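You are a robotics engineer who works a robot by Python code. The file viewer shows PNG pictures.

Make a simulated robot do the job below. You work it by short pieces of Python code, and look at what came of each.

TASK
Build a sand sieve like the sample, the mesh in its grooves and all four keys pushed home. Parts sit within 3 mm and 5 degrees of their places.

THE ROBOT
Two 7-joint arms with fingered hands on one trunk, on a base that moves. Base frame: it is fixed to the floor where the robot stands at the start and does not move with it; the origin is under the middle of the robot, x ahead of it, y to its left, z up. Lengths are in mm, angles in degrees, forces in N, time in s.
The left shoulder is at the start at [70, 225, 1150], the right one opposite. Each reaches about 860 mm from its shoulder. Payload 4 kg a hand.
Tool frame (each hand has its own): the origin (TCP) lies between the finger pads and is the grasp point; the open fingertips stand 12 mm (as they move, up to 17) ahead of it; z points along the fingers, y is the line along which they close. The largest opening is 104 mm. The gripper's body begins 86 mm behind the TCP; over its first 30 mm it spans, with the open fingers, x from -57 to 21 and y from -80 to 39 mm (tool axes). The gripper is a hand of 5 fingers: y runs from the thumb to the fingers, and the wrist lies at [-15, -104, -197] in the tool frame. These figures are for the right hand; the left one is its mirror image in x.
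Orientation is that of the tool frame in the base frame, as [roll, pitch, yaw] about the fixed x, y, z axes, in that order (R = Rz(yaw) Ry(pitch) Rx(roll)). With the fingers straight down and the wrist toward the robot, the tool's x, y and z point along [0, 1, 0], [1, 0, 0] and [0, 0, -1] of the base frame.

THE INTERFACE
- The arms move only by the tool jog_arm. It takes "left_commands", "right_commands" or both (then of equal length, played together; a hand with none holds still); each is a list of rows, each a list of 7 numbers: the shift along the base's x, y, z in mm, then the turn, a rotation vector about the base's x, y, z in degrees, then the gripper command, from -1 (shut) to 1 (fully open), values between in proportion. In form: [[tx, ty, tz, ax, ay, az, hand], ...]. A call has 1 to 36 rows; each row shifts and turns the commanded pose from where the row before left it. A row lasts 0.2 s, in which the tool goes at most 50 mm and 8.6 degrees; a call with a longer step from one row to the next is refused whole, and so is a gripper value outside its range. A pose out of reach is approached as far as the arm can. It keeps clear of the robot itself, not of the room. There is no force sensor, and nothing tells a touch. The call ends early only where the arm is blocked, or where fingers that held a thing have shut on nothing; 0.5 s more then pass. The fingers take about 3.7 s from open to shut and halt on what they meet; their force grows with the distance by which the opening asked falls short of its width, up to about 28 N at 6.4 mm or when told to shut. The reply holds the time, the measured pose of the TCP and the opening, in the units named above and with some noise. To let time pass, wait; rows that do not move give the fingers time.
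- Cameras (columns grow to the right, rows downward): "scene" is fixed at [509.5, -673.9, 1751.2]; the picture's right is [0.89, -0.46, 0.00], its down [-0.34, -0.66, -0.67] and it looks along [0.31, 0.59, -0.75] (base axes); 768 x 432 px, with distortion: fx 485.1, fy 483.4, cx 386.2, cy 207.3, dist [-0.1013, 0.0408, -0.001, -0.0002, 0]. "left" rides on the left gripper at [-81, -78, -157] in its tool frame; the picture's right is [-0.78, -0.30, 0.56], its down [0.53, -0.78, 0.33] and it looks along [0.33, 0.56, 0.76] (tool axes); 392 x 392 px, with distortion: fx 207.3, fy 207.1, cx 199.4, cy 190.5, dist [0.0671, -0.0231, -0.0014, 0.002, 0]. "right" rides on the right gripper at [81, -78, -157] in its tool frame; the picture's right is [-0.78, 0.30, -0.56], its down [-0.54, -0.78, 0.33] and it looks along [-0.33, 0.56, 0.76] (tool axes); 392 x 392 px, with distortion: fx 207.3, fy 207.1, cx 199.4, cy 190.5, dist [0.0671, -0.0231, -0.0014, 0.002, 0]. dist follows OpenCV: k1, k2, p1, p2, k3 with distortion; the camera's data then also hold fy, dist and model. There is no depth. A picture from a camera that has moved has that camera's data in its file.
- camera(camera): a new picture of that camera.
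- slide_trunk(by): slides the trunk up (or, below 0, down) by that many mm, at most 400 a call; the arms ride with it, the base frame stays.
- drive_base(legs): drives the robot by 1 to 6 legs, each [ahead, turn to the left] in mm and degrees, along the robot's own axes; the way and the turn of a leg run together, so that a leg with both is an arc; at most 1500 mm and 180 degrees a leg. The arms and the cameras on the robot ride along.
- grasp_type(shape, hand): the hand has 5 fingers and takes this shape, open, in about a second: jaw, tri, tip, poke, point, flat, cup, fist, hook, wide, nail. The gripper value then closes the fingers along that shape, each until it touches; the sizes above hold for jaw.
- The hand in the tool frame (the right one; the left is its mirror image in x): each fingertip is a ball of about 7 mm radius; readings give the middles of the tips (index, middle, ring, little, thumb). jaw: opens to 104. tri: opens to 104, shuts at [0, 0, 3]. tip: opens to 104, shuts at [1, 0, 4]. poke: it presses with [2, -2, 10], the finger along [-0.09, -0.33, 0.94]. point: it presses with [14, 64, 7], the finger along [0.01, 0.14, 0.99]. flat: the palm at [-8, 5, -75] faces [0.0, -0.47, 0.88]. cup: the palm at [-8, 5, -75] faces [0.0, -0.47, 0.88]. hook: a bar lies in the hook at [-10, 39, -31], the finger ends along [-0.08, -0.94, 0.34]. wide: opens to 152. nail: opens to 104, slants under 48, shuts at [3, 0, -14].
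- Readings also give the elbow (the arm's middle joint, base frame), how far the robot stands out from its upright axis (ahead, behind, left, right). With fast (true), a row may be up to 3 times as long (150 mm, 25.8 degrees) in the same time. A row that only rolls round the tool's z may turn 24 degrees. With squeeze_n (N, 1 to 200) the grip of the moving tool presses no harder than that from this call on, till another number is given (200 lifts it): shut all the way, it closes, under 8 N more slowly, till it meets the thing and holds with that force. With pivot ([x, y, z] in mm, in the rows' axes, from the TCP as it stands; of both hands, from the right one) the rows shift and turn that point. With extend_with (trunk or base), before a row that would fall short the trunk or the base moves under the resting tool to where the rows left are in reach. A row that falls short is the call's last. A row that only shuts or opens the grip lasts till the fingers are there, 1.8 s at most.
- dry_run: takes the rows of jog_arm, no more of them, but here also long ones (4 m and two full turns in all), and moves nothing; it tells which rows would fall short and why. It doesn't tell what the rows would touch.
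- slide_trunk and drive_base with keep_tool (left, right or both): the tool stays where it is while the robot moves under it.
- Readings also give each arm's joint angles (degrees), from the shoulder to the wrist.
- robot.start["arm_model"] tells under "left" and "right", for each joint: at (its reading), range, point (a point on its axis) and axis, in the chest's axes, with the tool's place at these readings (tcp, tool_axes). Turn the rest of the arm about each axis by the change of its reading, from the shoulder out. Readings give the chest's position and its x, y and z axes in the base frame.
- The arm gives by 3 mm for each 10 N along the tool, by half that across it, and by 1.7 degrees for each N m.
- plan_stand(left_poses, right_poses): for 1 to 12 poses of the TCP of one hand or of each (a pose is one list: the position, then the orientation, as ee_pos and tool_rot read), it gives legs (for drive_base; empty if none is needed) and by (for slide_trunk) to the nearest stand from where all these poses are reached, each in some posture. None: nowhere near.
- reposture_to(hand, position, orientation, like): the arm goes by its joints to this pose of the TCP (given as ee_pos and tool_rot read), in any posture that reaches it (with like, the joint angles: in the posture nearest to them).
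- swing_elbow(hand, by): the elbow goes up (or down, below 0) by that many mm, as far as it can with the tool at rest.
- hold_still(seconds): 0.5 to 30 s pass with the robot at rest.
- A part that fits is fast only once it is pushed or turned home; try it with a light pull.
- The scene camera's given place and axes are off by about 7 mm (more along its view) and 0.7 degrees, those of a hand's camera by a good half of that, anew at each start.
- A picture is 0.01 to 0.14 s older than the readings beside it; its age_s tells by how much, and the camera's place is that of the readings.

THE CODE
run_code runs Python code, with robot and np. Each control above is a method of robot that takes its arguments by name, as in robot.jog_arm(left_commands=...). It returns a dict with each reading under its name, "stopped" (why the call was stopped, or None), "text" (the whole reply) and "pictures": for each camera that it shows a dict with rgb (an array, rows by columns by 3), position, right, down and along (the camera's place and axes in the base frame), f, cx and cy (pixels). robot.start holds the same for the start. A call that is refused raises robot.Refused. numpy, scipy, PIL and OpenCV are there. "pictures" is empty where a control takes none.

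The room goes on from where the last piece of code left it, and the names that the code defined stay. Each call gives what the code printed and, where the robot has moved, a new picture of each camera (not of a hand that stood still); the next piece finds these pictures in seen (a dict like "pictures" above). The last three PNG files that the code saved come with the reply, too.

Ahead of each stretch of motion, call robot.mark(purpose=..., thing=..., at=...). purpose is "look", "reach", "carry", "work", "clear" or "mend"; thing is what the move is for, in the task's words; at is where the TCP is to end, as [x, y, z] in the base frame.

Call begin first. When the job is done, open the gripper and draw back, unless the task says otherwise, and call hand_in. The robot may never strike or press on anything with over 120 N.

Request:
begin()

```text
The code runs in /workdir/runs/start0.
time_s: 0.0
left_ee_pos: [579.5, 262.5, 1075.7]
left_tool_rot: [180.0, 0.0, 89.9]
left_width: 103.9
left_shape: jaw
left_fingertips: [[-6.9, 58.1, 3.1], [10.5, 59.5, 3.7], [27.8, 60.4, -0.1], [42.6, 57.4, -19.0], [0.1, -59.0, 2.1]]
left_joint angles: [59.3, 29.1, -16.6, 104.0, 36.5, -115.1, 23.4]
left_elbow: [327.0, 377.1, 1020.5]
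right_ee_pos: [558.6, -272.2, 1078.8]
right_tool_rot: [-179.9, 0.0, 90.0]
right_width: 103.8
right_shape: jaw
right_fingertips: [[5.9, 58.4, 2.9], [-10.9, 59.6, 2.8], [-27.9, 59.1, 0.2], [-43.2, 57.0, -19.0], [0.4, -58.8, 1.1]]
right_joint angles: [78.2, 54.9, -51.2, 108.1, -115.6, 94.0, -137.0]
right_elbow: [272.2, -486.2, 1120.0]
trunk travel left (down, up): [-645.0, 295.0]
robot x, y, heading: [-0.2, -2.7, 0.1]
stands out: [655.0, 270.0, 455.0, 566.0]
chest position: [0.1, -1.5, 1149.6]
chest axes: [[1.0, 0.0, -0.0002], [0.0, 1.0, 0.0], [0.0002, 0.0, 1.0]]
at 0 s; pictures: scene, right, left
```

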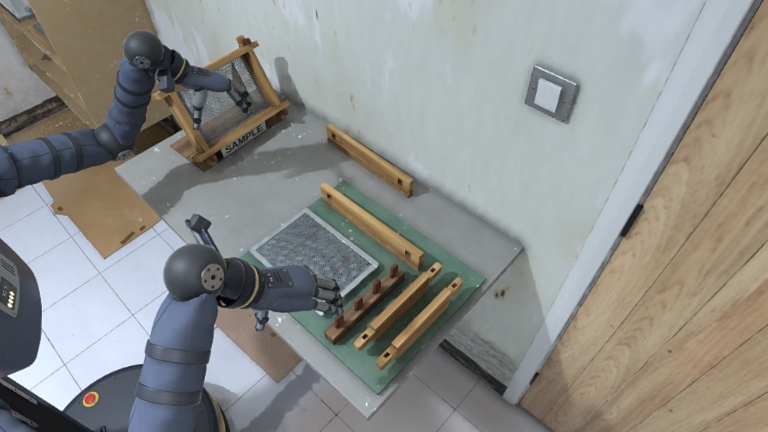

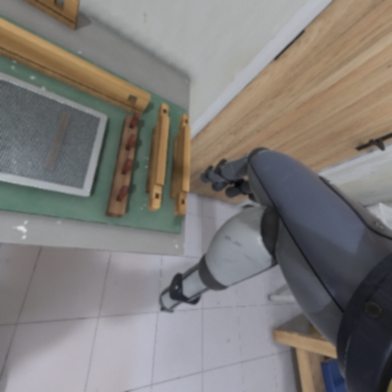

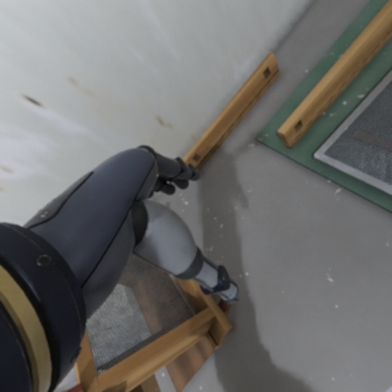

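```python
from PIL import Image
import cv2, json
S=robot.start
print(S.keys())
for k,v in S['pictures'].items():
    print(k,{a:b for a,b in v.items() if a!='rgb'})
print(S['arm_model'])
def crop(p,box,sc,name):
    im=Image.fromarray(p['rgb'] if isinstance(p,dict) else p).crop(box)
    im=im.resize((int(im.width*sc),int(im.height*sc)),Image.BICUBIC); im.save(name)
P=S['pictures']
crop(P['scene'],(230,110,530,410),4,'a.png')
crop(P['scene'],(140,20,310,190),6,'b.png')
crop(P['right'],(0,0,220,260),5,'c.png')
```

```text
dict_keys(['stopped', 'text', 'time_s', 'left_ee_pos', 'left_tool_rot', 'left_width', 'left_shape', 'left_fingertips', 'left_joint angles', 'left_elbow', 'right_ee_pos', 'right_tool_rot', 'right_width', 'right_shape', 'right_fingertips', 'right_joint angles', 'right_elbow', 'trunk travel left (down, up)', 'robot x, y, heading', 'stands out', 'chest position', 'chest axes', 'pictures', 'arm_model'])
scene {'position': array([ 509.5, -673.9, 1751.2]), 'right': array([ 0.8866, -0.4625,  0.    ]), 'down': array([-0.345 , -0.6614, -0.6659]), 'along': array([ 0.308 ,  0.5904, -0.746 ]), 'f': 485.1, 'cx': 386.2, 'cy': 207.3, 'fy': 483.4, 'dist': array([-0.1013,  0.0408, -0.001 , -0.0002,  0.    ]), 'model': 'radial', 'age_s': 0.046}
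right {'position': array([ 479.6, -192.7, 1234.8]), 'right': array([ 0.2965, -0.7759,  0.557 ]), 'down': array([-0.7765, -0.5353, -0.3324]), 'along': array([ 0.556 , -0.3339, -0.7612]), 'f': 207.3, 'cx': 199.4, 'cy': 190.5, 'fy': 207.1, 'dist': array([ 0.0671, -0.0231, -0.0014,  0.002 ,  0.    ]), 'model': 'radial', 'age_s': 0.051}
left {'position': array([ 500.6,  180.5, 1233.1]), 'right': array([-0.2955, -0.7762, -0.5571]), 'down': array([-0.777 ,  0.5344, -0.3326]), 'along': array([ 0.5558,  0.3346, -0.761 ]), 'f': 207.3, 'cx': 199.4, 'cy': 190.5, 'fy': 207.1, 'dist': array([ 0.0671, -0.0231, -0.0014,  0.002 ,  0.    ]), 'model': 'radial', 'age_s': 0.025}
{'left': {'at': [59.28, 29.07, -16.58, 103.98, 36.52, -115.08, 23.39], 'range': [[-66.0, 170.0], [-23.0, 147.0], [-147.0, 147.0], [2.0, 144.0], [-164.0, 164.0], [-115.0, 115.0], [-172.0, 172.0]], 'point': [[69.8, 155.0, 0.1], [69.8, 225.0, 0.1], [144.2, 273.1, -44.1], [329.9, 380.4, -132.1], [388.0, 352.9, -54.0], [474.3, 277.2, 122.8], [507.3, 277.2, 78.9]], 'axis': [[0.0, -1.0, 0.0], [0.5106, 0.0, 0.8598], [-0.7515, -0.4859, 0.4463], [0.2546, -0.8377, -0.4832], [-0.409, 0.3595, -0.8388], [-0.3168, -0.9179, -0.2389], [-0.6017, -0.0003, 0.7987]], 'slides': [False, False, False, False, False, False, False], 'tcp': [578.7, 262.2, -74.4], 'tool_axes': [[-0.0004, 1.0, 0.0], [1.0, 0.0004, -0.0002], [-0.0002, 0.0, -1.0]]}, 'right': {'at': [78.2, 54.92, -51.23, 108.09, -115.64, 94.02, -137.04], 'range': [[-66.0, 170.0], [-23.0, 147.0], [-147.0, 147.0], [2.0, 144.0], [-164.0, 164.0], [-115.0, 115.0], [-172.0, 172.0]], 'point': [[69.8, -155.0, 0.1], [69.8, -225.0, 0.1], [125.5, -306.0, -11.5], [270.5, -486.1, -29.0], [339.5, -431.4, 20.9], [453.4, -288.0, 125.3], [486.5, -288.0, 81.3]], 'axis': [[0.0, -1.0, 0.0], [-0.2044, 0.0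, -0.9789], [0.5626, -0.8183, -0.1174], [-0.3423, -0.3599, 0.868], [0.5406, 0.6801, 0.4952], [-0.5448, 0.7315, -0.41], [0.6017, 0.0003, -0.7987]], 'slides': [False, False, False, False, False, False, False], 'tcp': [557.8, -272.9, -72.0], 'tool_axes': [[-0.0005, 1.0, 0.0], [1.0, 0.0005, -0.0002], [-0.0002, 0.0, -1.0]]}}
at 0 s; pictures: a.png, b.png, c.png
```

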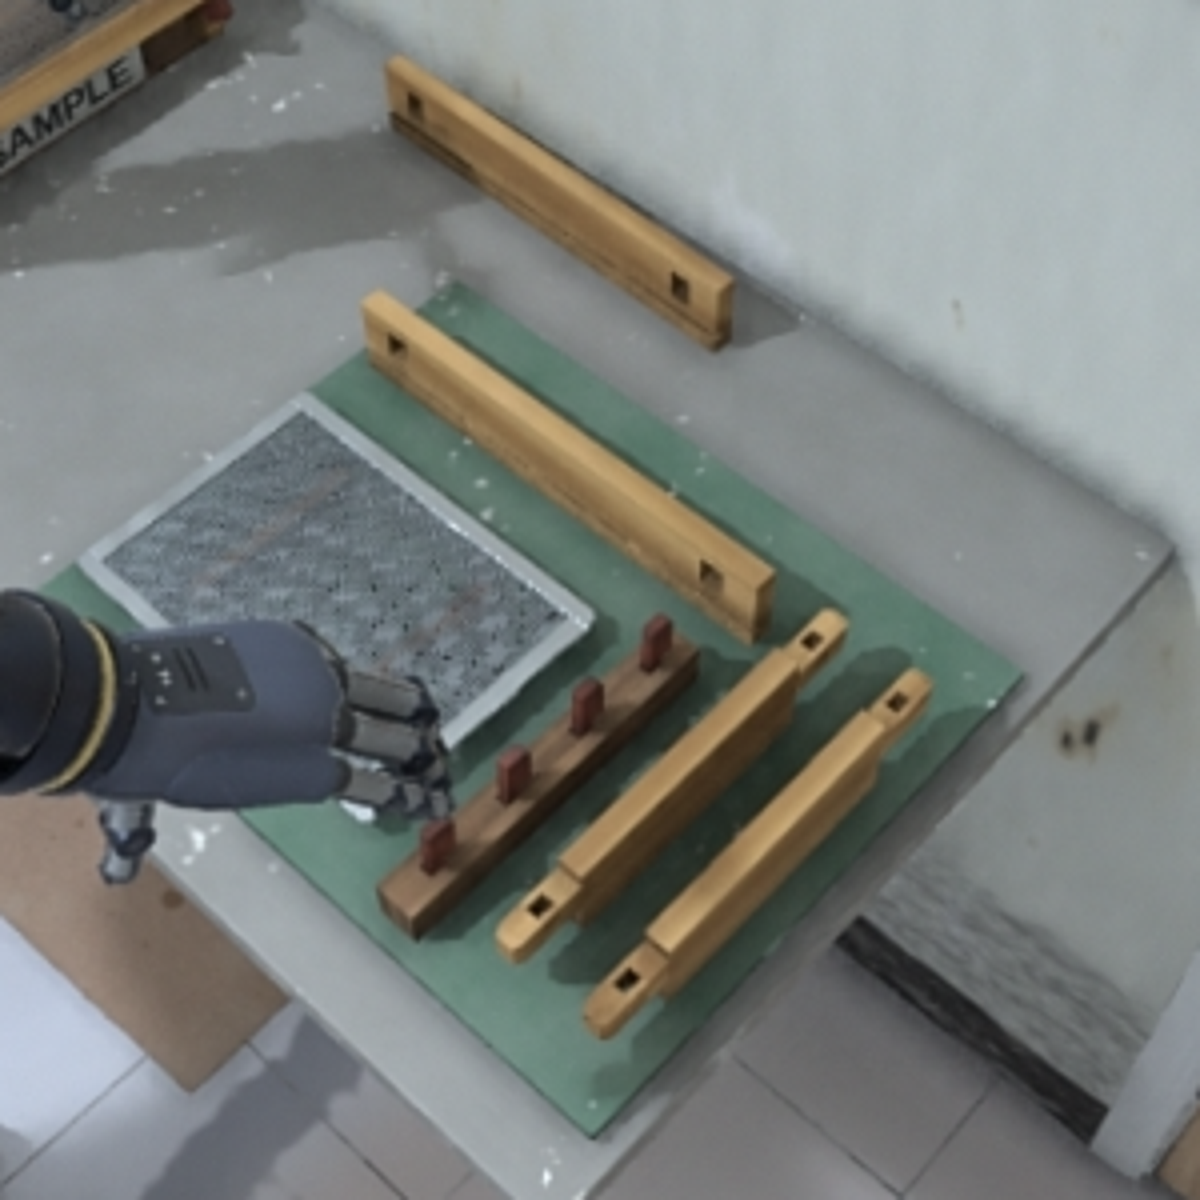

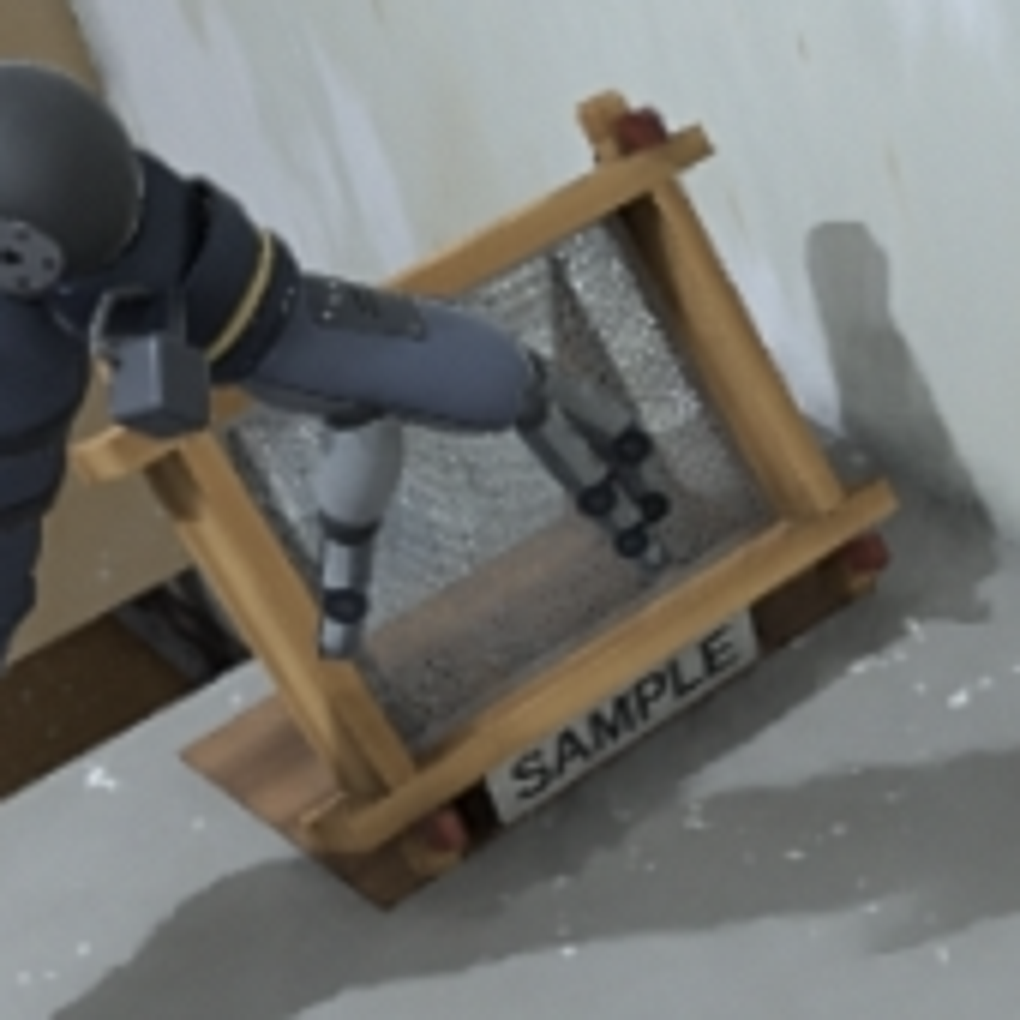

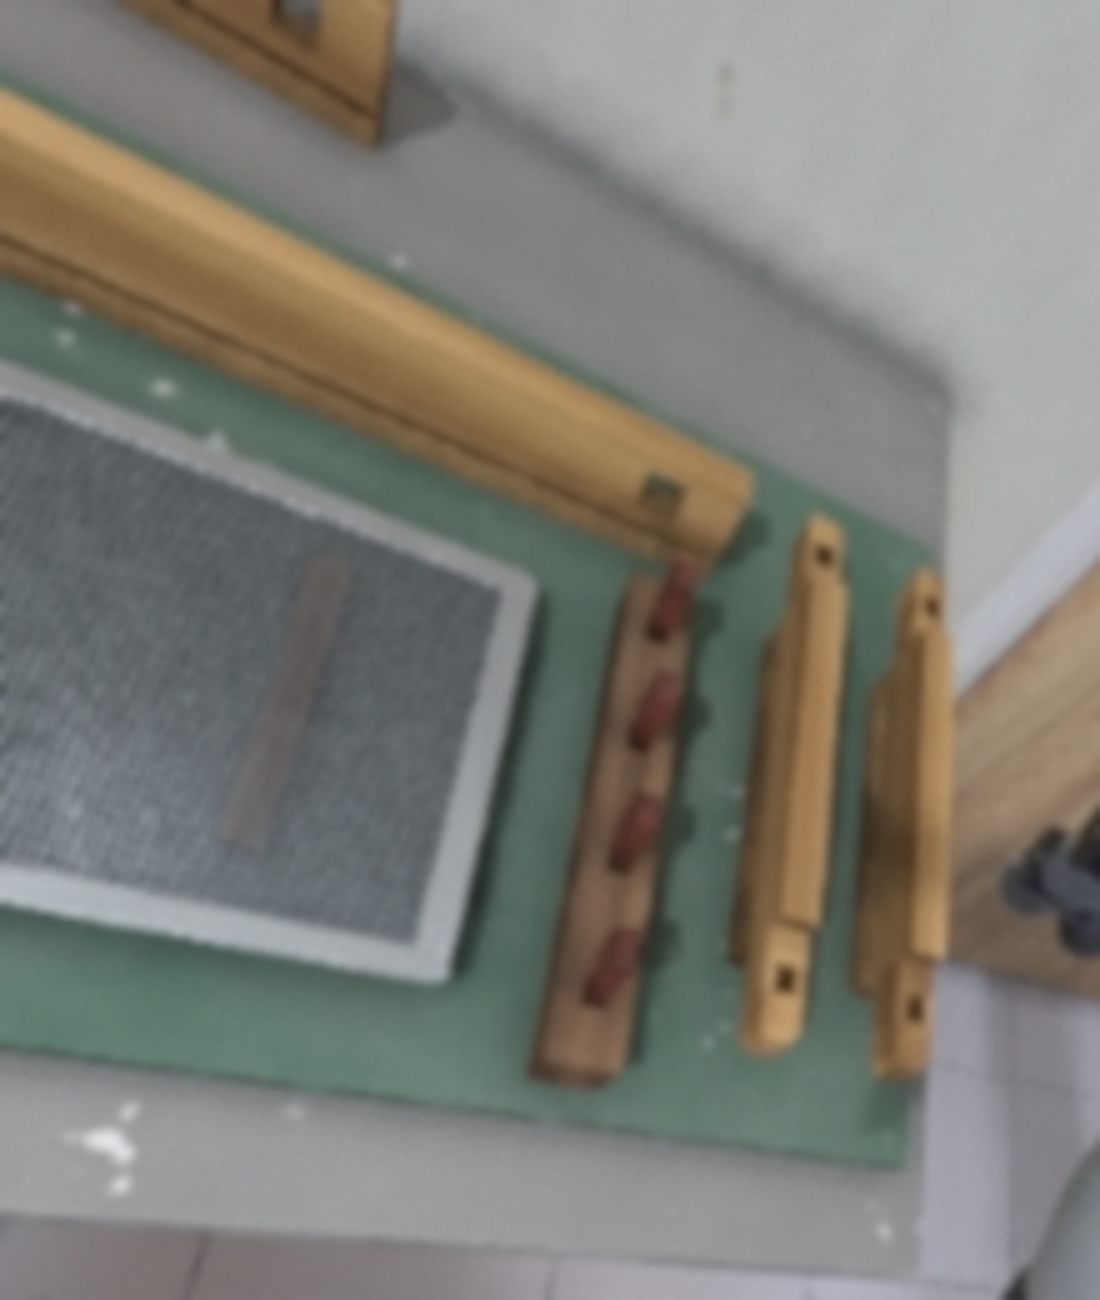

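```python
def snap(cam,n=8):
    ims=[];
    for i in range(n):
        r=robot.camera(camera=cam); p=r['pictures'][cam]; ims.append(p['rgb'].astype(np.float32))
    q=dict(p); q['f32']=np.mean(ims,0); q['rgb']=np.clip(q['f32']+.5,0,255).astype(np.uint8); q['std']=float(np.std(ims,0).mean()); q['t']=r.get('time_s')
    return q
A0={c:snap(c,8) for c in ['scene','left','right']}
for c in A0: print(c,A0[c]['std'],A0[c]['t'],A0[c]['position'],A0[c]['along'])
def crop(p,box,sc,name,grid=0,gamma=1.0):
    a=p['rgb'] if isinstance(p,dict) else p
    a=a[box[1]:box[3],box[0]:box[2]]
    a=cv2.resize(a,None,fx=sc,fy=sc,interpolation=cv2.INTER_LANCZOS4)
    if gamma!=1: a=(255*(a/255.)**gamma).astype(np.uint8)
    a=np.ascontiguousarray(a)
    if grid:
        for x in range((box[0]//grid+1)*grid,box[2],grid):
            X=int((x-box[0]+.5)*sc); cv2.line(a,(X,0),(X,8),(255,255,0),1); cv2.putText(a,str(x),(X-12,20),0,.4,(255,255,0),1)
            for y in range((box[1]//grid+1)*grid,box[3],grid):
                Y=int((y-box[1]+.5)*sc); cv2.circle(a,(X,Y),1,(255,255,0),-1)
        for y in range((box[1]//grid+1)*grid,box[3],grid):
            Y=int((y-box[1]+.5)*sc); cv2.line(a,(0,Y),(8,Y),(255,255,0),1); cv2.putText(a,str(y),(10,Y+4),0,.4,(255,255,0),1)
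    Image.fromarray(a).save(name)
crop(A0['scene'],(310,115,440,280),8,'a.png',10)
crop(A0['left'],(170,0,392,220),5,'b.png',20)
crop(A0['left'],(60,240,260,392),6,'c.png',20)
```

```text
scene 0.6958291530609131 None [ 509.5 -673.9 1751.2] [ 0.308   0.5904 -0.746 ]
left 4.124569892883301 None [ 500.6  180.5 1233.1] [ 0.5558  0.3346 -0.761 ]
right 6.170773983001709 None [ 479.6 -192.7 1234.8] [ 0.556  -0.3339 -0.7612]
at 0 s; pictures: a.png, b.png, c.png
```

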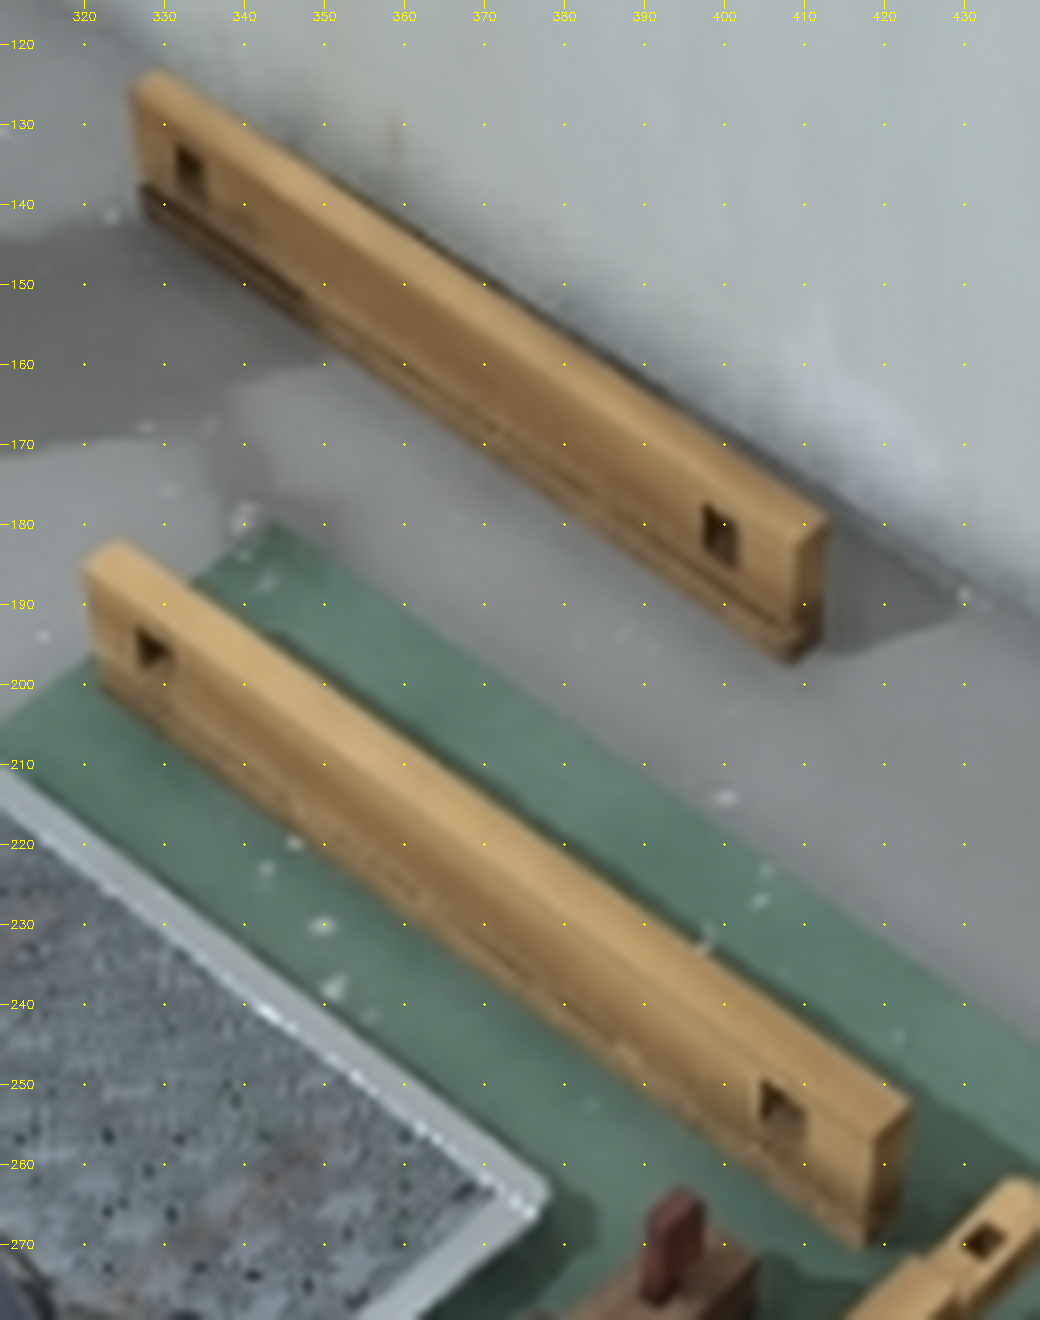

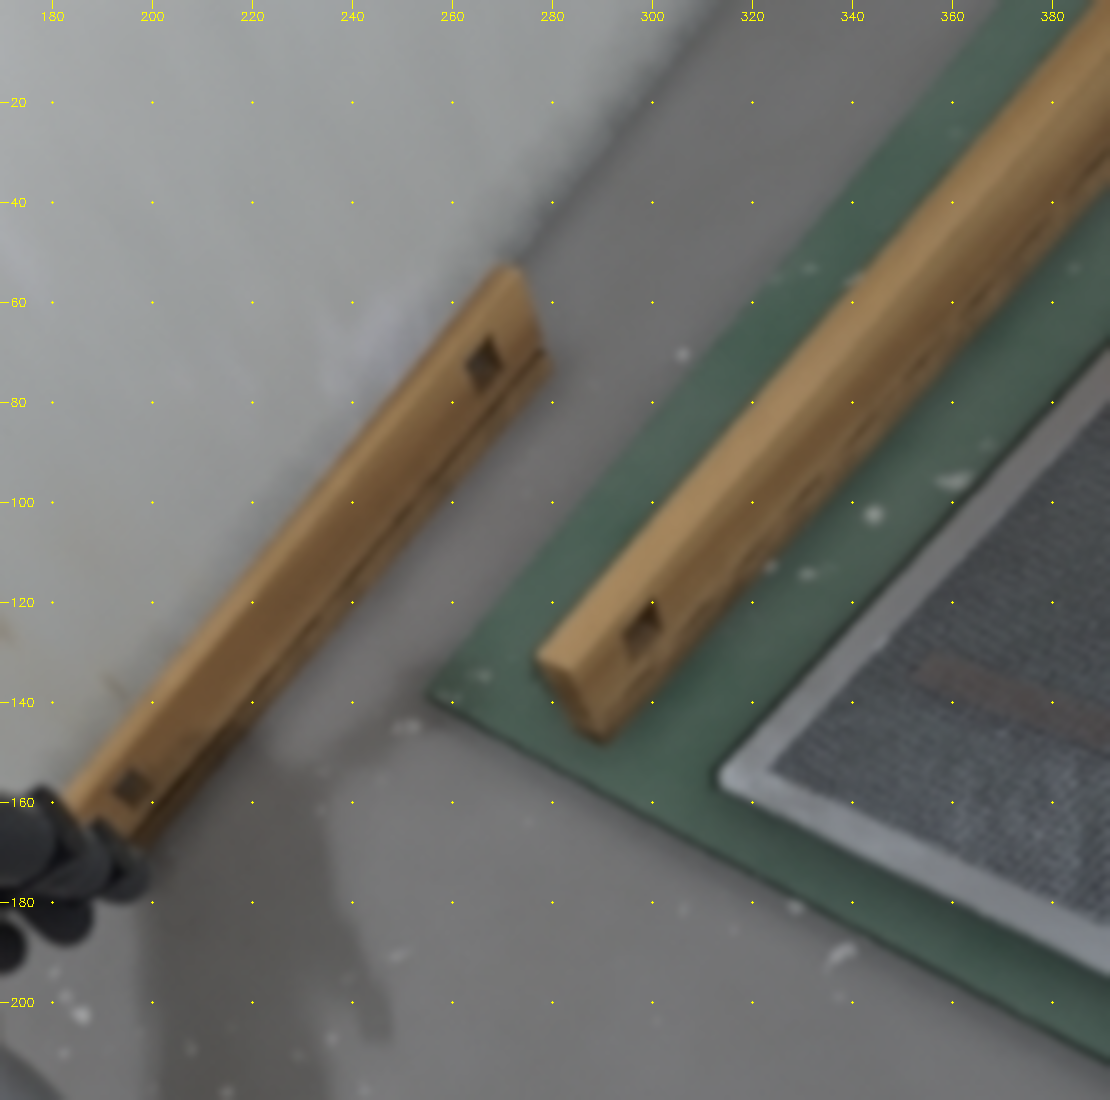

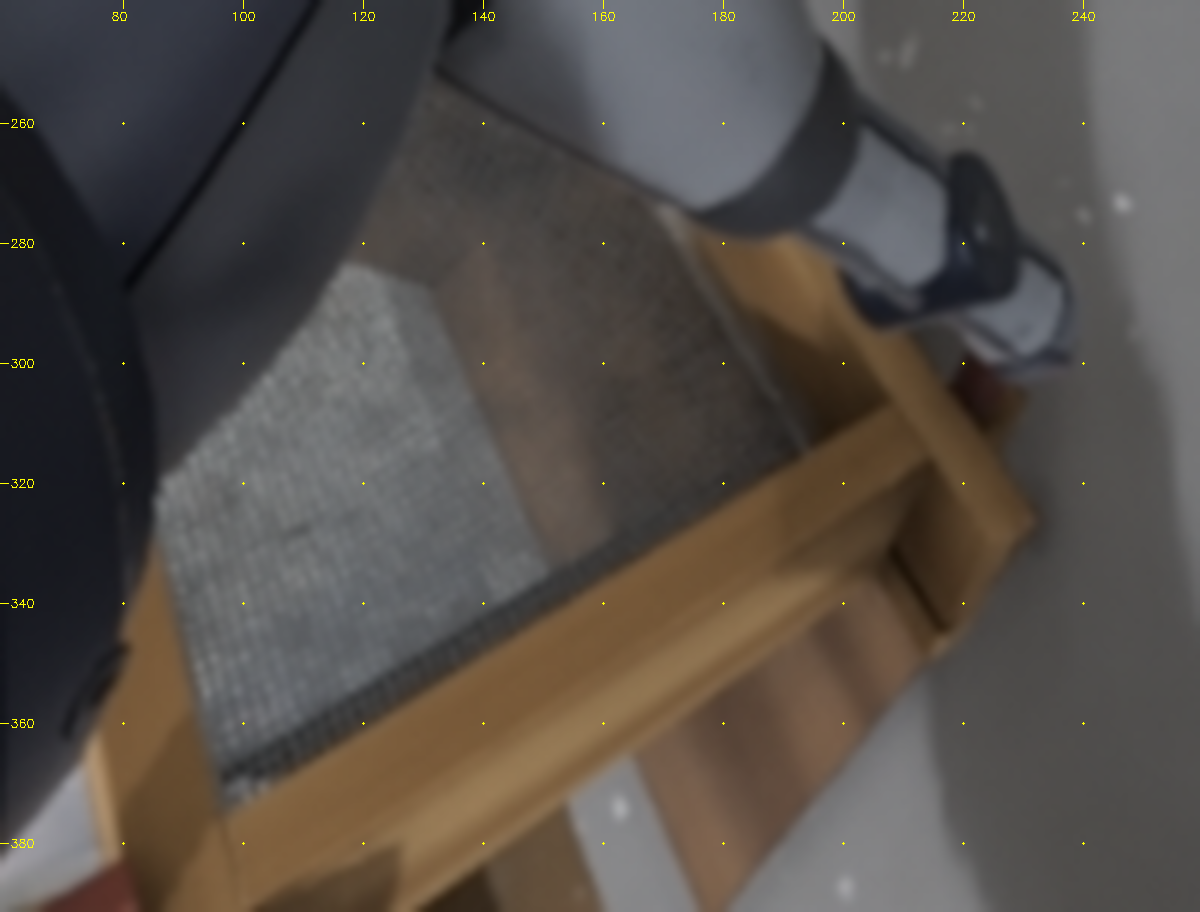

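```python
crop(A0['scene'],(315,250,495,420),7,'a.png',10)
crop(A0['right'],(90,80,210,260),7,'b.png',10)
crop(A0['right'],(0,0,130,140),8,'c.png',10)
```

```text
at 0 s; pictures: a.png, b.png, c.png
```

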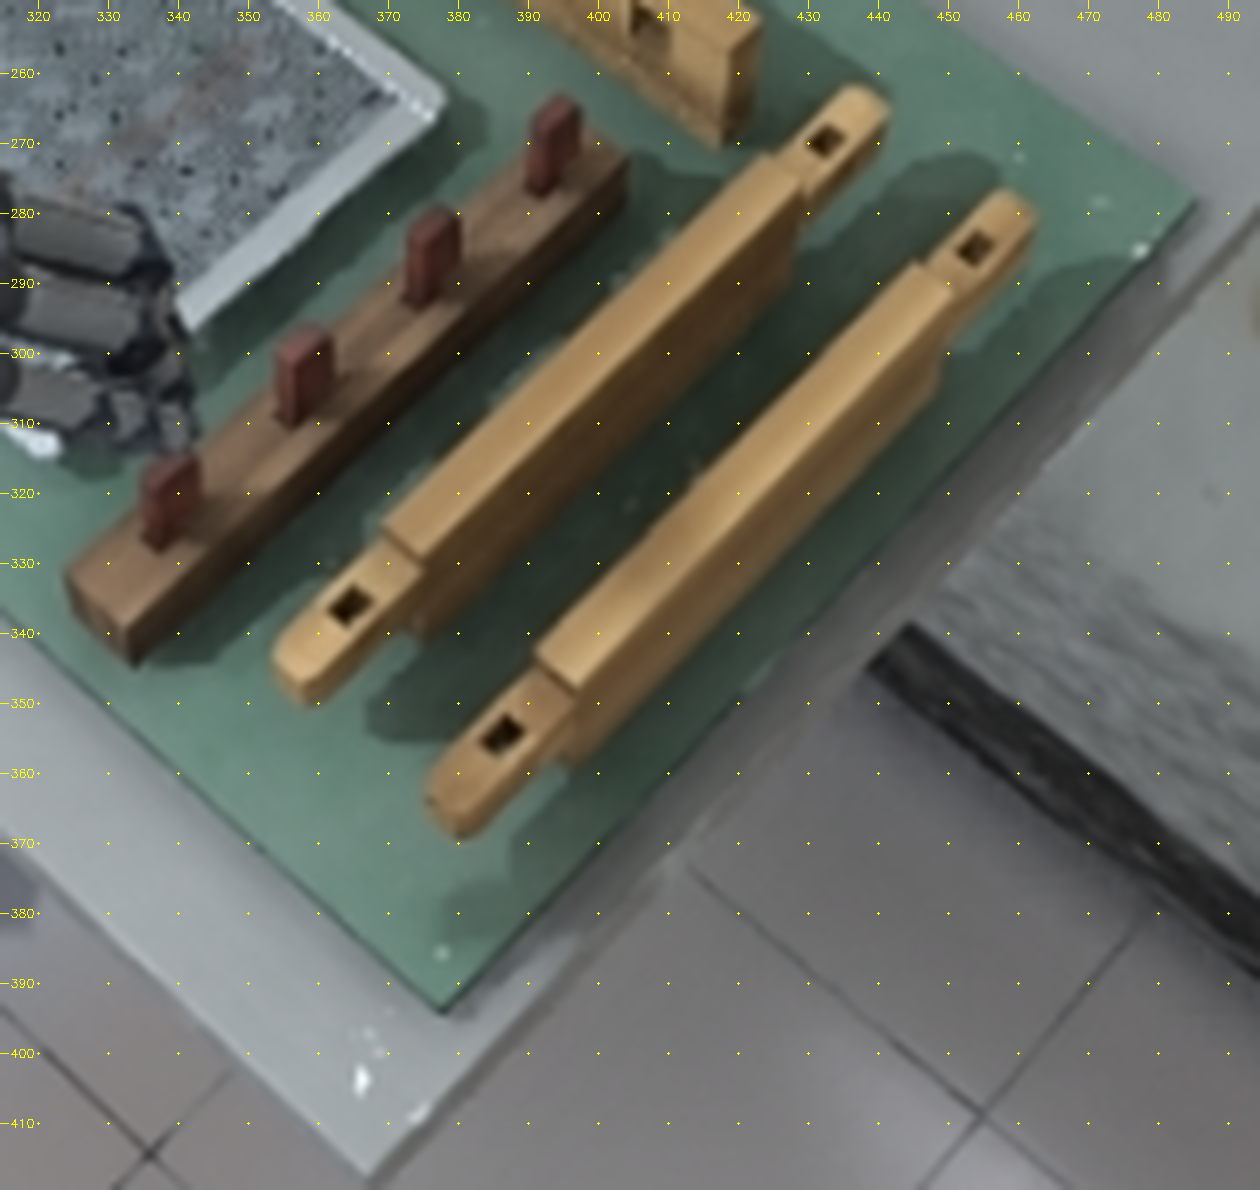

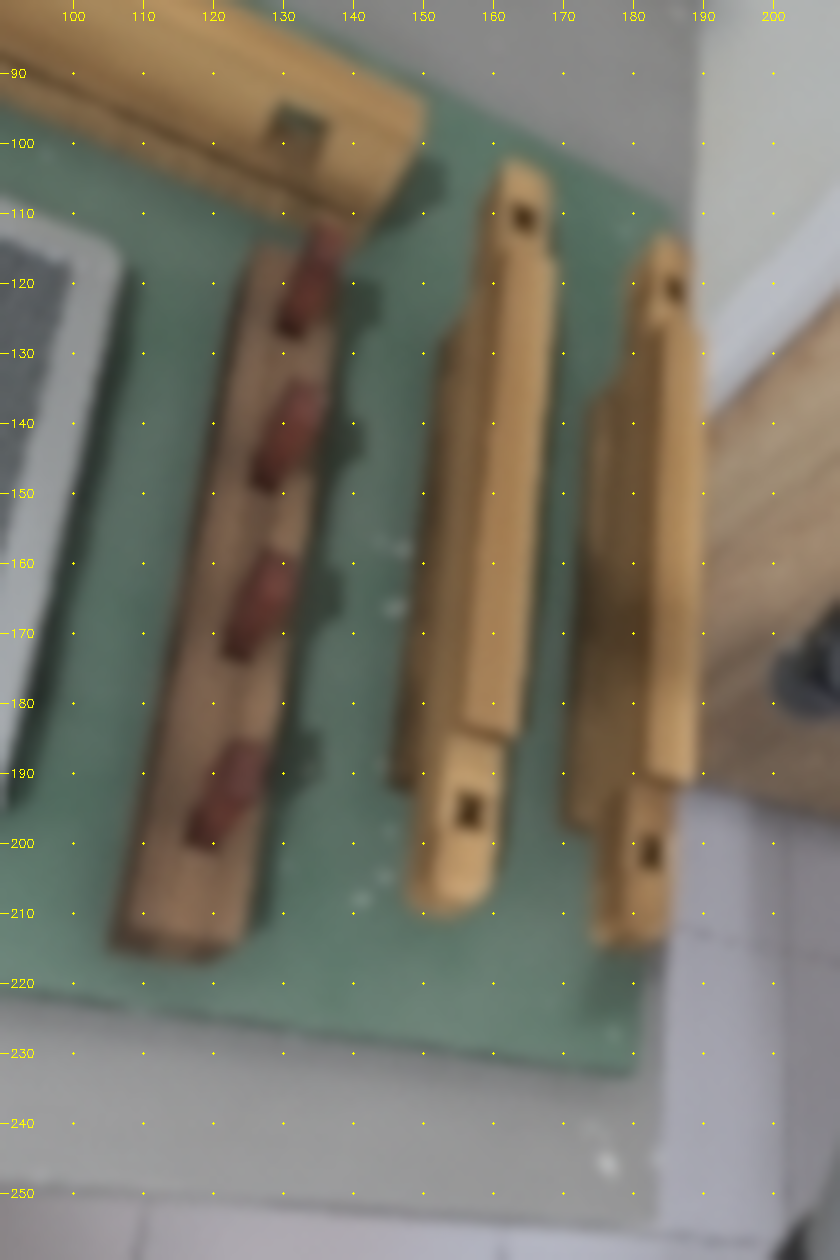

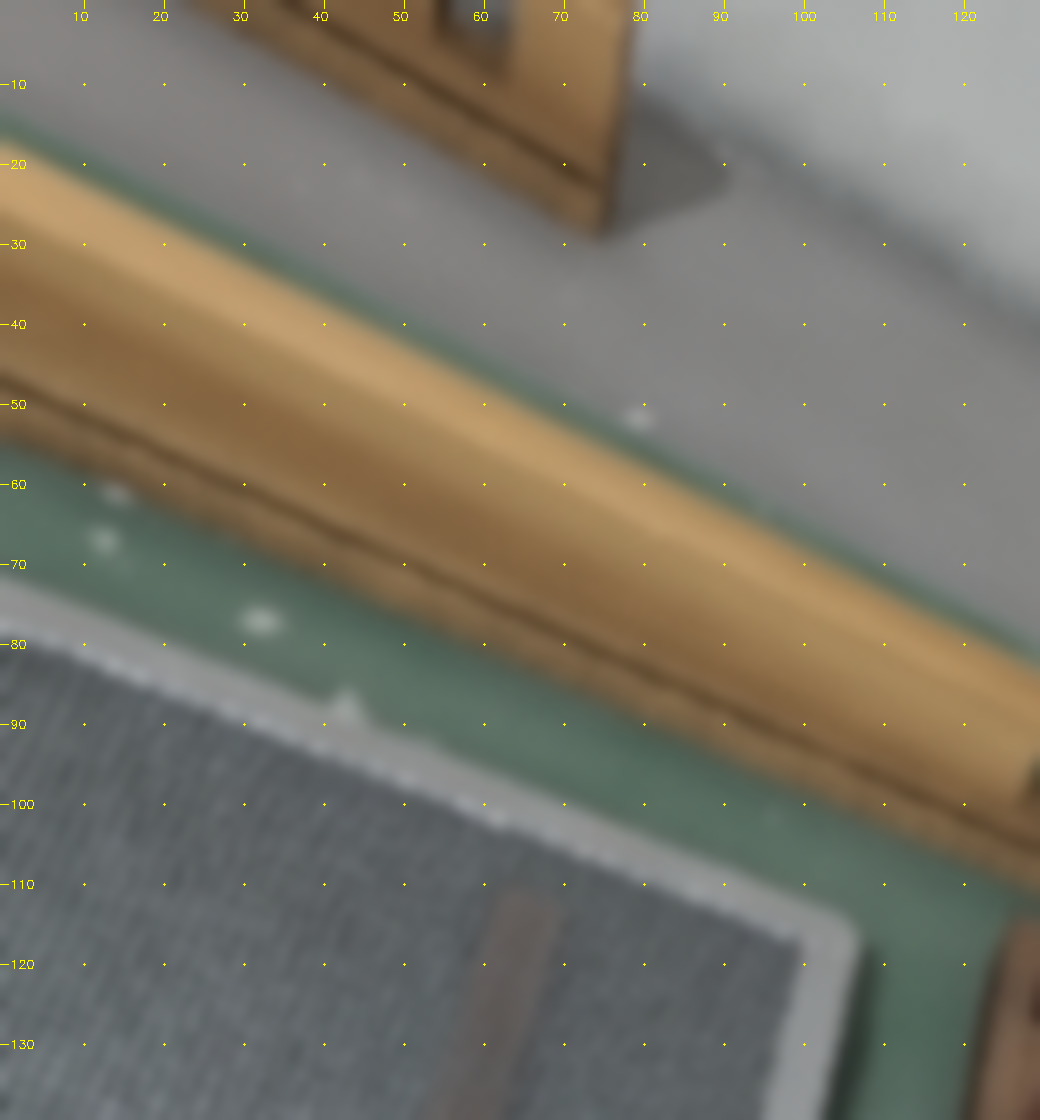

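```python
from scipy.spatial.transform import Rotation as Rot
from scipy.optimize import least_squares
np.set_printoptions(precision=1,suppress=True,linewidth=160)
class Cam:
    def __init__(s,p,dr=np.zeros(3),dt=np.zeros(3)):
        R=np.array([p['right'],p['down'],p['along']],float).T
        u,_,vt=np.linalg.svd(R); R=u@vt
        s.R=R@Rot.from_rotvec(np.radians(dr)).as_matrix(); s.t=np.array(p['position'],float)+R@np.array(dt)
        s.K=np.array([[p['f'],0,p['cx']],[0,p['fy'],p['cy']],[0,0,1.]]); s.d=np.array(p['dist'],float); s.p=p
    def proj(s,X):
        X=np.array(X,float); one=X.ndim==1; X=X.reshape(-1,3)
        c=(X-s.t)@s.R; x=c[:,0]/c[:,2]; y=c[:,1]/c[:,2]; r2=x*x+y*y; k1,k2,p1,p2,k3=s.d
        f=1+k1*r2+k2*r2*r2
        xd=x*f+2*p1*x*y+p2*(r2+2*x*x); yd=y*f+p1*(r2+2*y*y)+2*p2*x*y
        o=np.stack([s.K[0,0]*xd+s.K[0,2],s.K[1,1]*yd+s.K[1,2]],1)
        return o[0] if one else o
    def ray(s,uv):
        n=cv2.undistortPointsIter(np.array(uv,float).reshape(1,1,2),s.K,s.d,None,None,(3,50,1e-9)).ravel()
        d=s.R@np.array([n[0],n[1],1]); return d/np.linalg.norm(d)
    def onz(s,uv,z):
        d=s.ray(uv); return s.t+d*(z-s.t[2])/d[2]
    def onplane(s,uv,p0,n):
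        d=s.ray(uv); return s.t+d*np.dot(np.array(p0)-s.t,n)/np.dot(d,n)
def tri(obs):
    A=np.zeros((3,3));b=np.zeros(3)
    for c,uv in obs:
        d=c.ray(uv); M=np.eye(3)-np.outer(d,d); A+=M; b+=M@c.t
    X=np.linalg.solve(A,b)
    X=least_squares(lambda X:np.concatenate([c.proj(X)-uv for c,uv in obs]),X).x
    return X,np.array([np.linalg.norm(c.proj(X)-uv) for c,uv in obs])
C0={k:Cam(A0[k]) for k in A0}
pts={'a':dict(scene=(346.2,219.8),left=(323.6,112.8),right=(14,61.2)),
'b':dict(scene=(342.7,223),left=(331,114.3),right=(12.5,67)),
'c':dict(scene=(349.8,230.1),left=(344.3,102.3),right=(32,77)),
'd':dict(scene=(400.2,214.2),left=(306,70.5),right=(79.3,51.7)),
'e':dict(scene=(366.2,403.8),right=(176.3,245.7)),
'f':dict(scene=(377.7,385.7),right=(177,227)),
'mat1':dict(scene=(377.7,394),right=(180,233)),
'mat2':dict(scene=(343.5,179.5),left=(255,138.5)),
'h1n':dict(scene=(364.4,336.1),right=(156.6,195.4)),
'h1f':dict(scene=(432.4,269.7),right=(164.3,110.6)),
'h2n':dict(scene=(386.2,354.4),right=(182.5,201.4)),
'h2f':dict(scene=(453.8,285),right=(185.8,120.8)),
}
for k,v in pts.items():
    print(k,*tri([(C0[c],np.array(uv)) for c,uv in v.items()]))
```

```text
a [773.   54.8 839.8] [2.4 0.7 1.6]
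b [760.9  48.6 839.9] [2.6 0.7 1.6]
c [767.2  21.1 839.6] [2.5 0.7 1.6]
d [903.3  16.5 830.2] [2.5 1.5 1.6]
e [ 624.6 -368.7  822.5] [0.7 0.8]
f [ 658.9 -350.2  831.4] [0.7 0.8]
mat1 [ 652.  -363.6  827.8] [0.7 0.8]
mat2 [824.4 180.2 841.4] [2.5 2.2]
h1n [ 672.6 -266.8  880.5] [1. 1.]
h1f [ 873.6 -191.9  878.5] [0.5 0.5]
h2n [ 692.8 -320.5  880.7] [0.9 1. ]
h2f [ 893.7 -246.5  878.5] [0.4 0.4]
at 0 s; pictures: none, as the robot has not moved
```

```python
TH=np.radians(20.3)
def mkT(th):
    return np.array([[np.cos(th),-np.sin(th),0],[np.sin(th),np.cos(th),0],[0,0,1]])
RT=mkT(TH)
def T2B(p): return np.array(p,float)@RT.T
def B2T(p): return np.array(p,float)@RT
def ortho(cam,z,ur,vr,sc=1.0,img=None,grid=50):
    us=np.arange(ur[1],ur[0],-1/sc); vs=np.arange(vr[1],vr[0],-1/sc)
    U,V=np.meshgrid(us,vs,indexing='ij')
    X=T2B(np.stack([U,V,np.full_like(U,z)],-1).reshape(-1,3))
    uv=cam.proj(X); c=(X-cam.t)@cam.R
    bad=(c[:,2]<1)|(np.hypot(c[:,0],c[:,1])/c[:,2]>1.5); uv[bad]=-10
    uv=uv.reshape(U.shape+(2,)).astype(np.float32)
    a=cv2.remap(cam.p['rgb'] if img is None else img,uv[...,0],uv[...,1],cv2.INTER_CUBIC)
    if grid:
        for u in range(int(np.ceil(ur[0]/grid))*grid,int(ur[1]),grid):
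            Y=int(round((ur[1]-u)*sc)); cv2.putText(a,str(u),(0,Y+4),0,.4,(255,255,0),1)
            for v in range(int(np.ceil(vr[0]/grid))*grid,int(vr[1]),grid):
                Xx=int(round((vr[1]-v)*sc)); cv2.circle(a,(Xx,Y),1,(255,255,0),-1)
        for v in range(int(np.ceil(vr[0]/grid))*grid,int(vr[1]),grid):
            Xx=int(round((vr[1]-v)*sc)); cv2.putText(a,str(v),(Xx-14,12),0,.4,(255,255,0),1)
    return a
for n,k in zip('abc',['scene','left','right']):
    Image.fromarray(ortho(C0[k],832,(380,1020),(-620,450),1.3)).save(n+'.png')
```

```text
at 0 s; pictures: a.png, b.png, c.png
```

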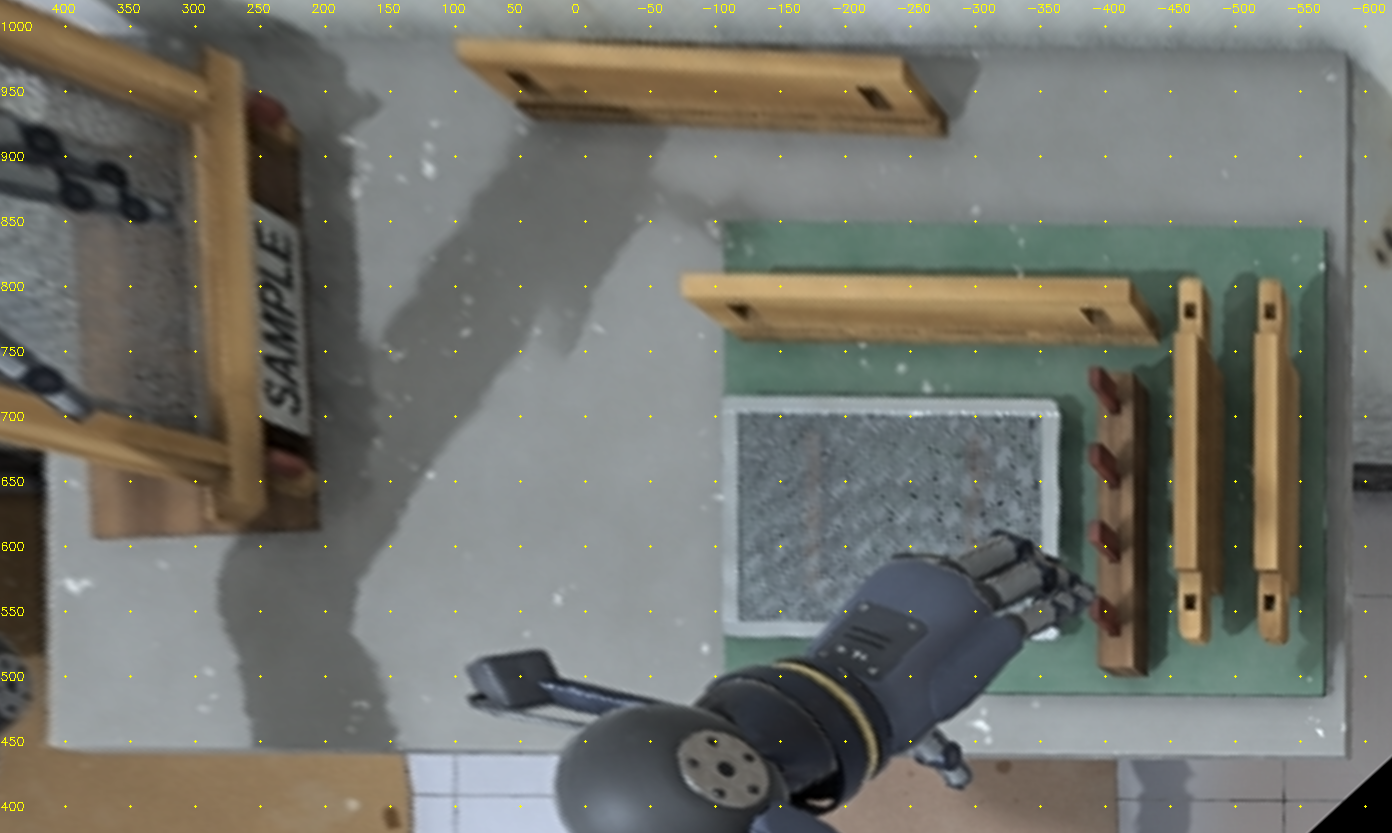

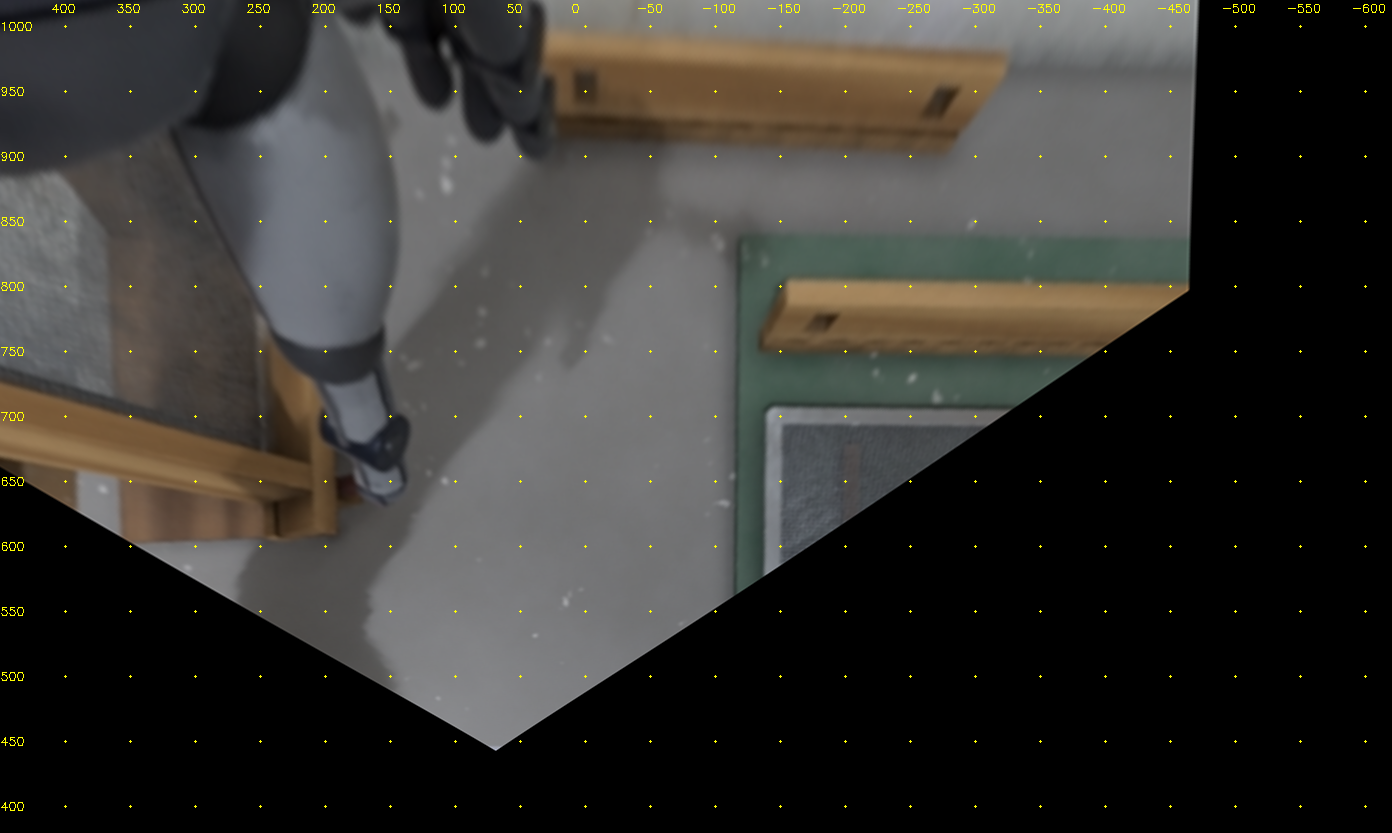

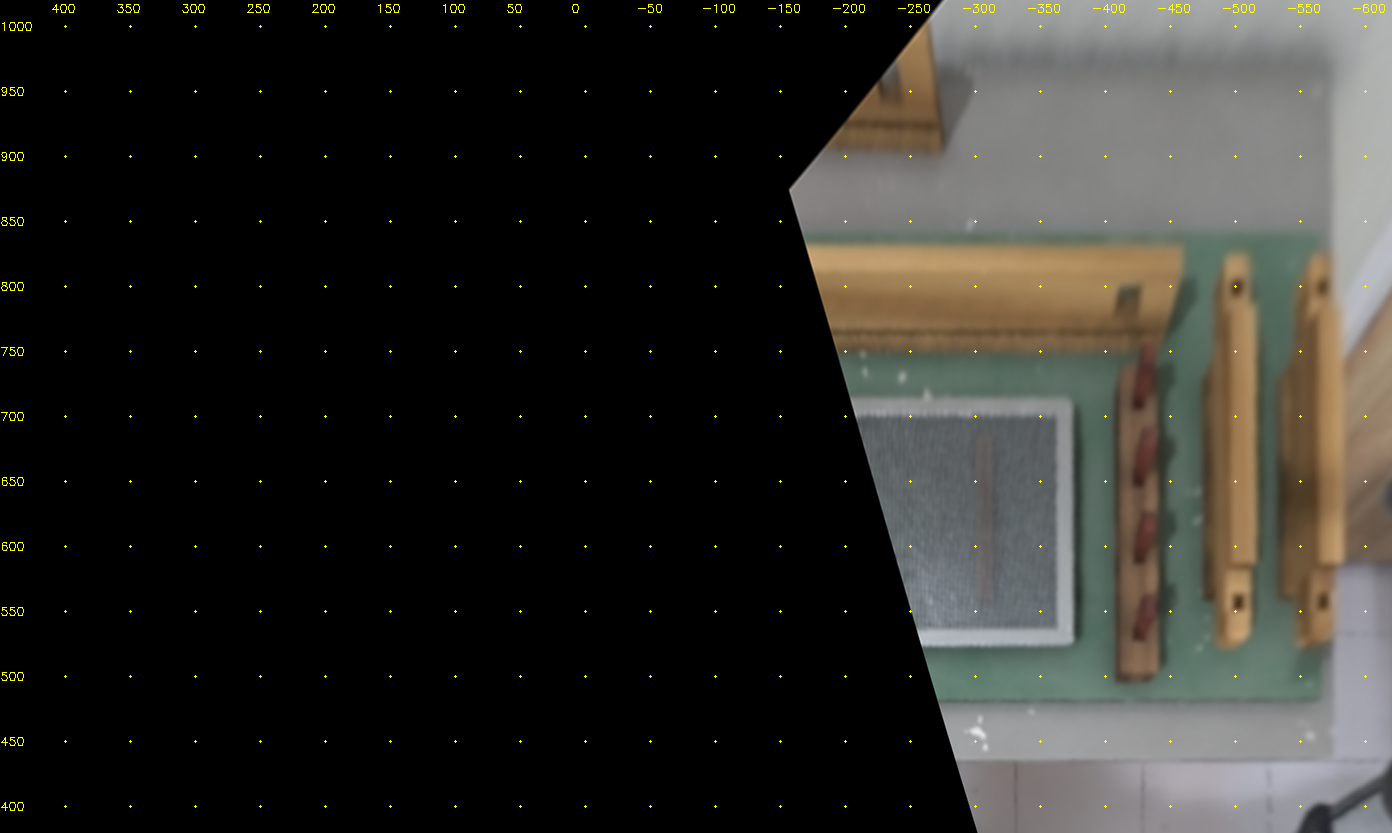

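```python
def blob(p,uv,r=3,dark=False):
    g=p['f32'].mean(2) if 'f32' in p else p['rgb'].astype(float).mean(2)
    x0,y0=int(round(uv[0])),int(round(uv[1]))
    if x0<r+1 or y0<r+1 or x0>=g.shape[1]-r-1 or y0>=g.shape[0]-r-1: return None
    w=g[y0-r:y0+r+1,x0-r:x0+r+1]*(-1 if dark else 1)
    Y,X=np.mgrid[-r:r+1,-r:r+1]
    def f(q): return (q[0]+q[1]*np.exp(-((X-q[2])**2+(Y-q[3])**2)/(2*q[4]**2))+q[5]*X+q[6]*Y-w).ravel()
    s=least_squares(f,[np.median(w),w[r,r]-np.median(w)+1,uv[0]-x0,uv[1]-y0,1.2,0,0]).x
    return np.array([x0+s[2],y0+s[3]]),s[1],abs(s[4])
def o2px(k,xy): return C0[k].proj(T2B([1020-xy[1]/1.3,450-xy[0]/1.3,832]))
sp=[('t',dict(scene=(430,169),left=(446,184))),('t',dict(scene=(557,598),left=(566,601))),('t',dict(scene=(526,632),left=(535,635))),
('t',dict(scene=(430,475),left=(444,481))),('t',dict(scene=(415,467),left=(429,473))),('t',dict(scene=(163,567),left=(187,568))),
('t',dict(scene=(712,233),left=(717,242))),('t',dict(scene=(977,210),left=(972,224),right=(970,224))),('t',dict(scene=(980,725),right=(977,732))),
('t',dict(scene=(1320,732),right=(1310,736))),('t',dict(scene=(988,739),right=(985,746))),('t',dict(scene=(1035,705),right=(1031,712))),
('t',dict(scene=(465,332),left=(478,343))),('t',dict(scene=(430,698),left=(438,698))),
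('m',dict(scene=(902,369),left=(912,378),right=(902,377))),('m',dict(scene=(865,364),left=(876,373),right=(865,372))),('m',dict(scene=(1310,680),right=(1308,683))),
('m',dict(scene=(754,249),left=(764,260))),('m',dict(scene=(1022,241),left=(1030,253)))]
OBS=[]
for kind,d in sp:
    o={}
    for k,xy in d.items():
        u0=o2px(k,xy); b=blob(A0[k],u0); o[k]=b[0] if np.linalg.norm(b[0]-u0)<1.2 else u0
        if np.linalg.norm(b[0]-u0)>=1.2: print('bad',k,xy)
    OBS.append((kind,o))
for n in ['h1n','h1f','h2n','h2f']:
    OBS.append(('h',{k:blob(A0[k],uv,4,True)[0] for k,uv in pts[n].items()}))
names=['scene','left','right']
def unpack(x): return {k:Cam(A0[k],x[6*i:6*i+3],x[6*i+3:6*i+6]) for i,k in enumerate(names)}
def res(x):
    cs=unpack(x); zz=dict(t=x[18],m=x[19],h=x[20]); r=[]
    for j,(kind,o) in enumerate(OBS):
        X=np.array([x[21+2*j],x[22+2*j],zz[kind]])
        for k,uv in o.items(): r+=list((cs[k].proj(X)-uv)/0.25)
    r+=list(x[0:3]/.45)+list(x[3:6]/[4.5,4.5,7])+list(x[6:9]/.28)+list(x[9:12]/2.6)+list(x[12:15]/.28)+list(x[15:18]/2.6)
    return np.array(r)
x0=np.r_[np.zeros(18),830,833,880,np.concatenate([C0['scene'].onz(o['scene'],832)[:2] for _,o in OBS])]
s=least_squares(res,x0); print(np.round(s.x[:21],2).tolist(), s.cost, np.sqrt(np.diag(np.linalg.inv(s.jac.T@s.jac)))[:25])
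C1=unpack(s.x); ZT,ZM,ZH=s.x[18:21]
print(s.fun)
for j,(kind,o) in enumerate(OBS): print(kind,B2T([s.x[21+2*j],s.x[22+2*j],0]))
```

```text
bad scene (415, 467)
Traceback (most recent call last):
  File "code6", line 23, in <module>
    u0=o2px(k,xy); b=blob(A0[k],u0); o[k]=b[0] if np.linalg.norm(b[0]-u0)<1.2 else u0
                                                                 ~^^^
TypeError: 'NoneType' object is not subscriptable
at 0 s; pictures: none, as the robot has not moved
```

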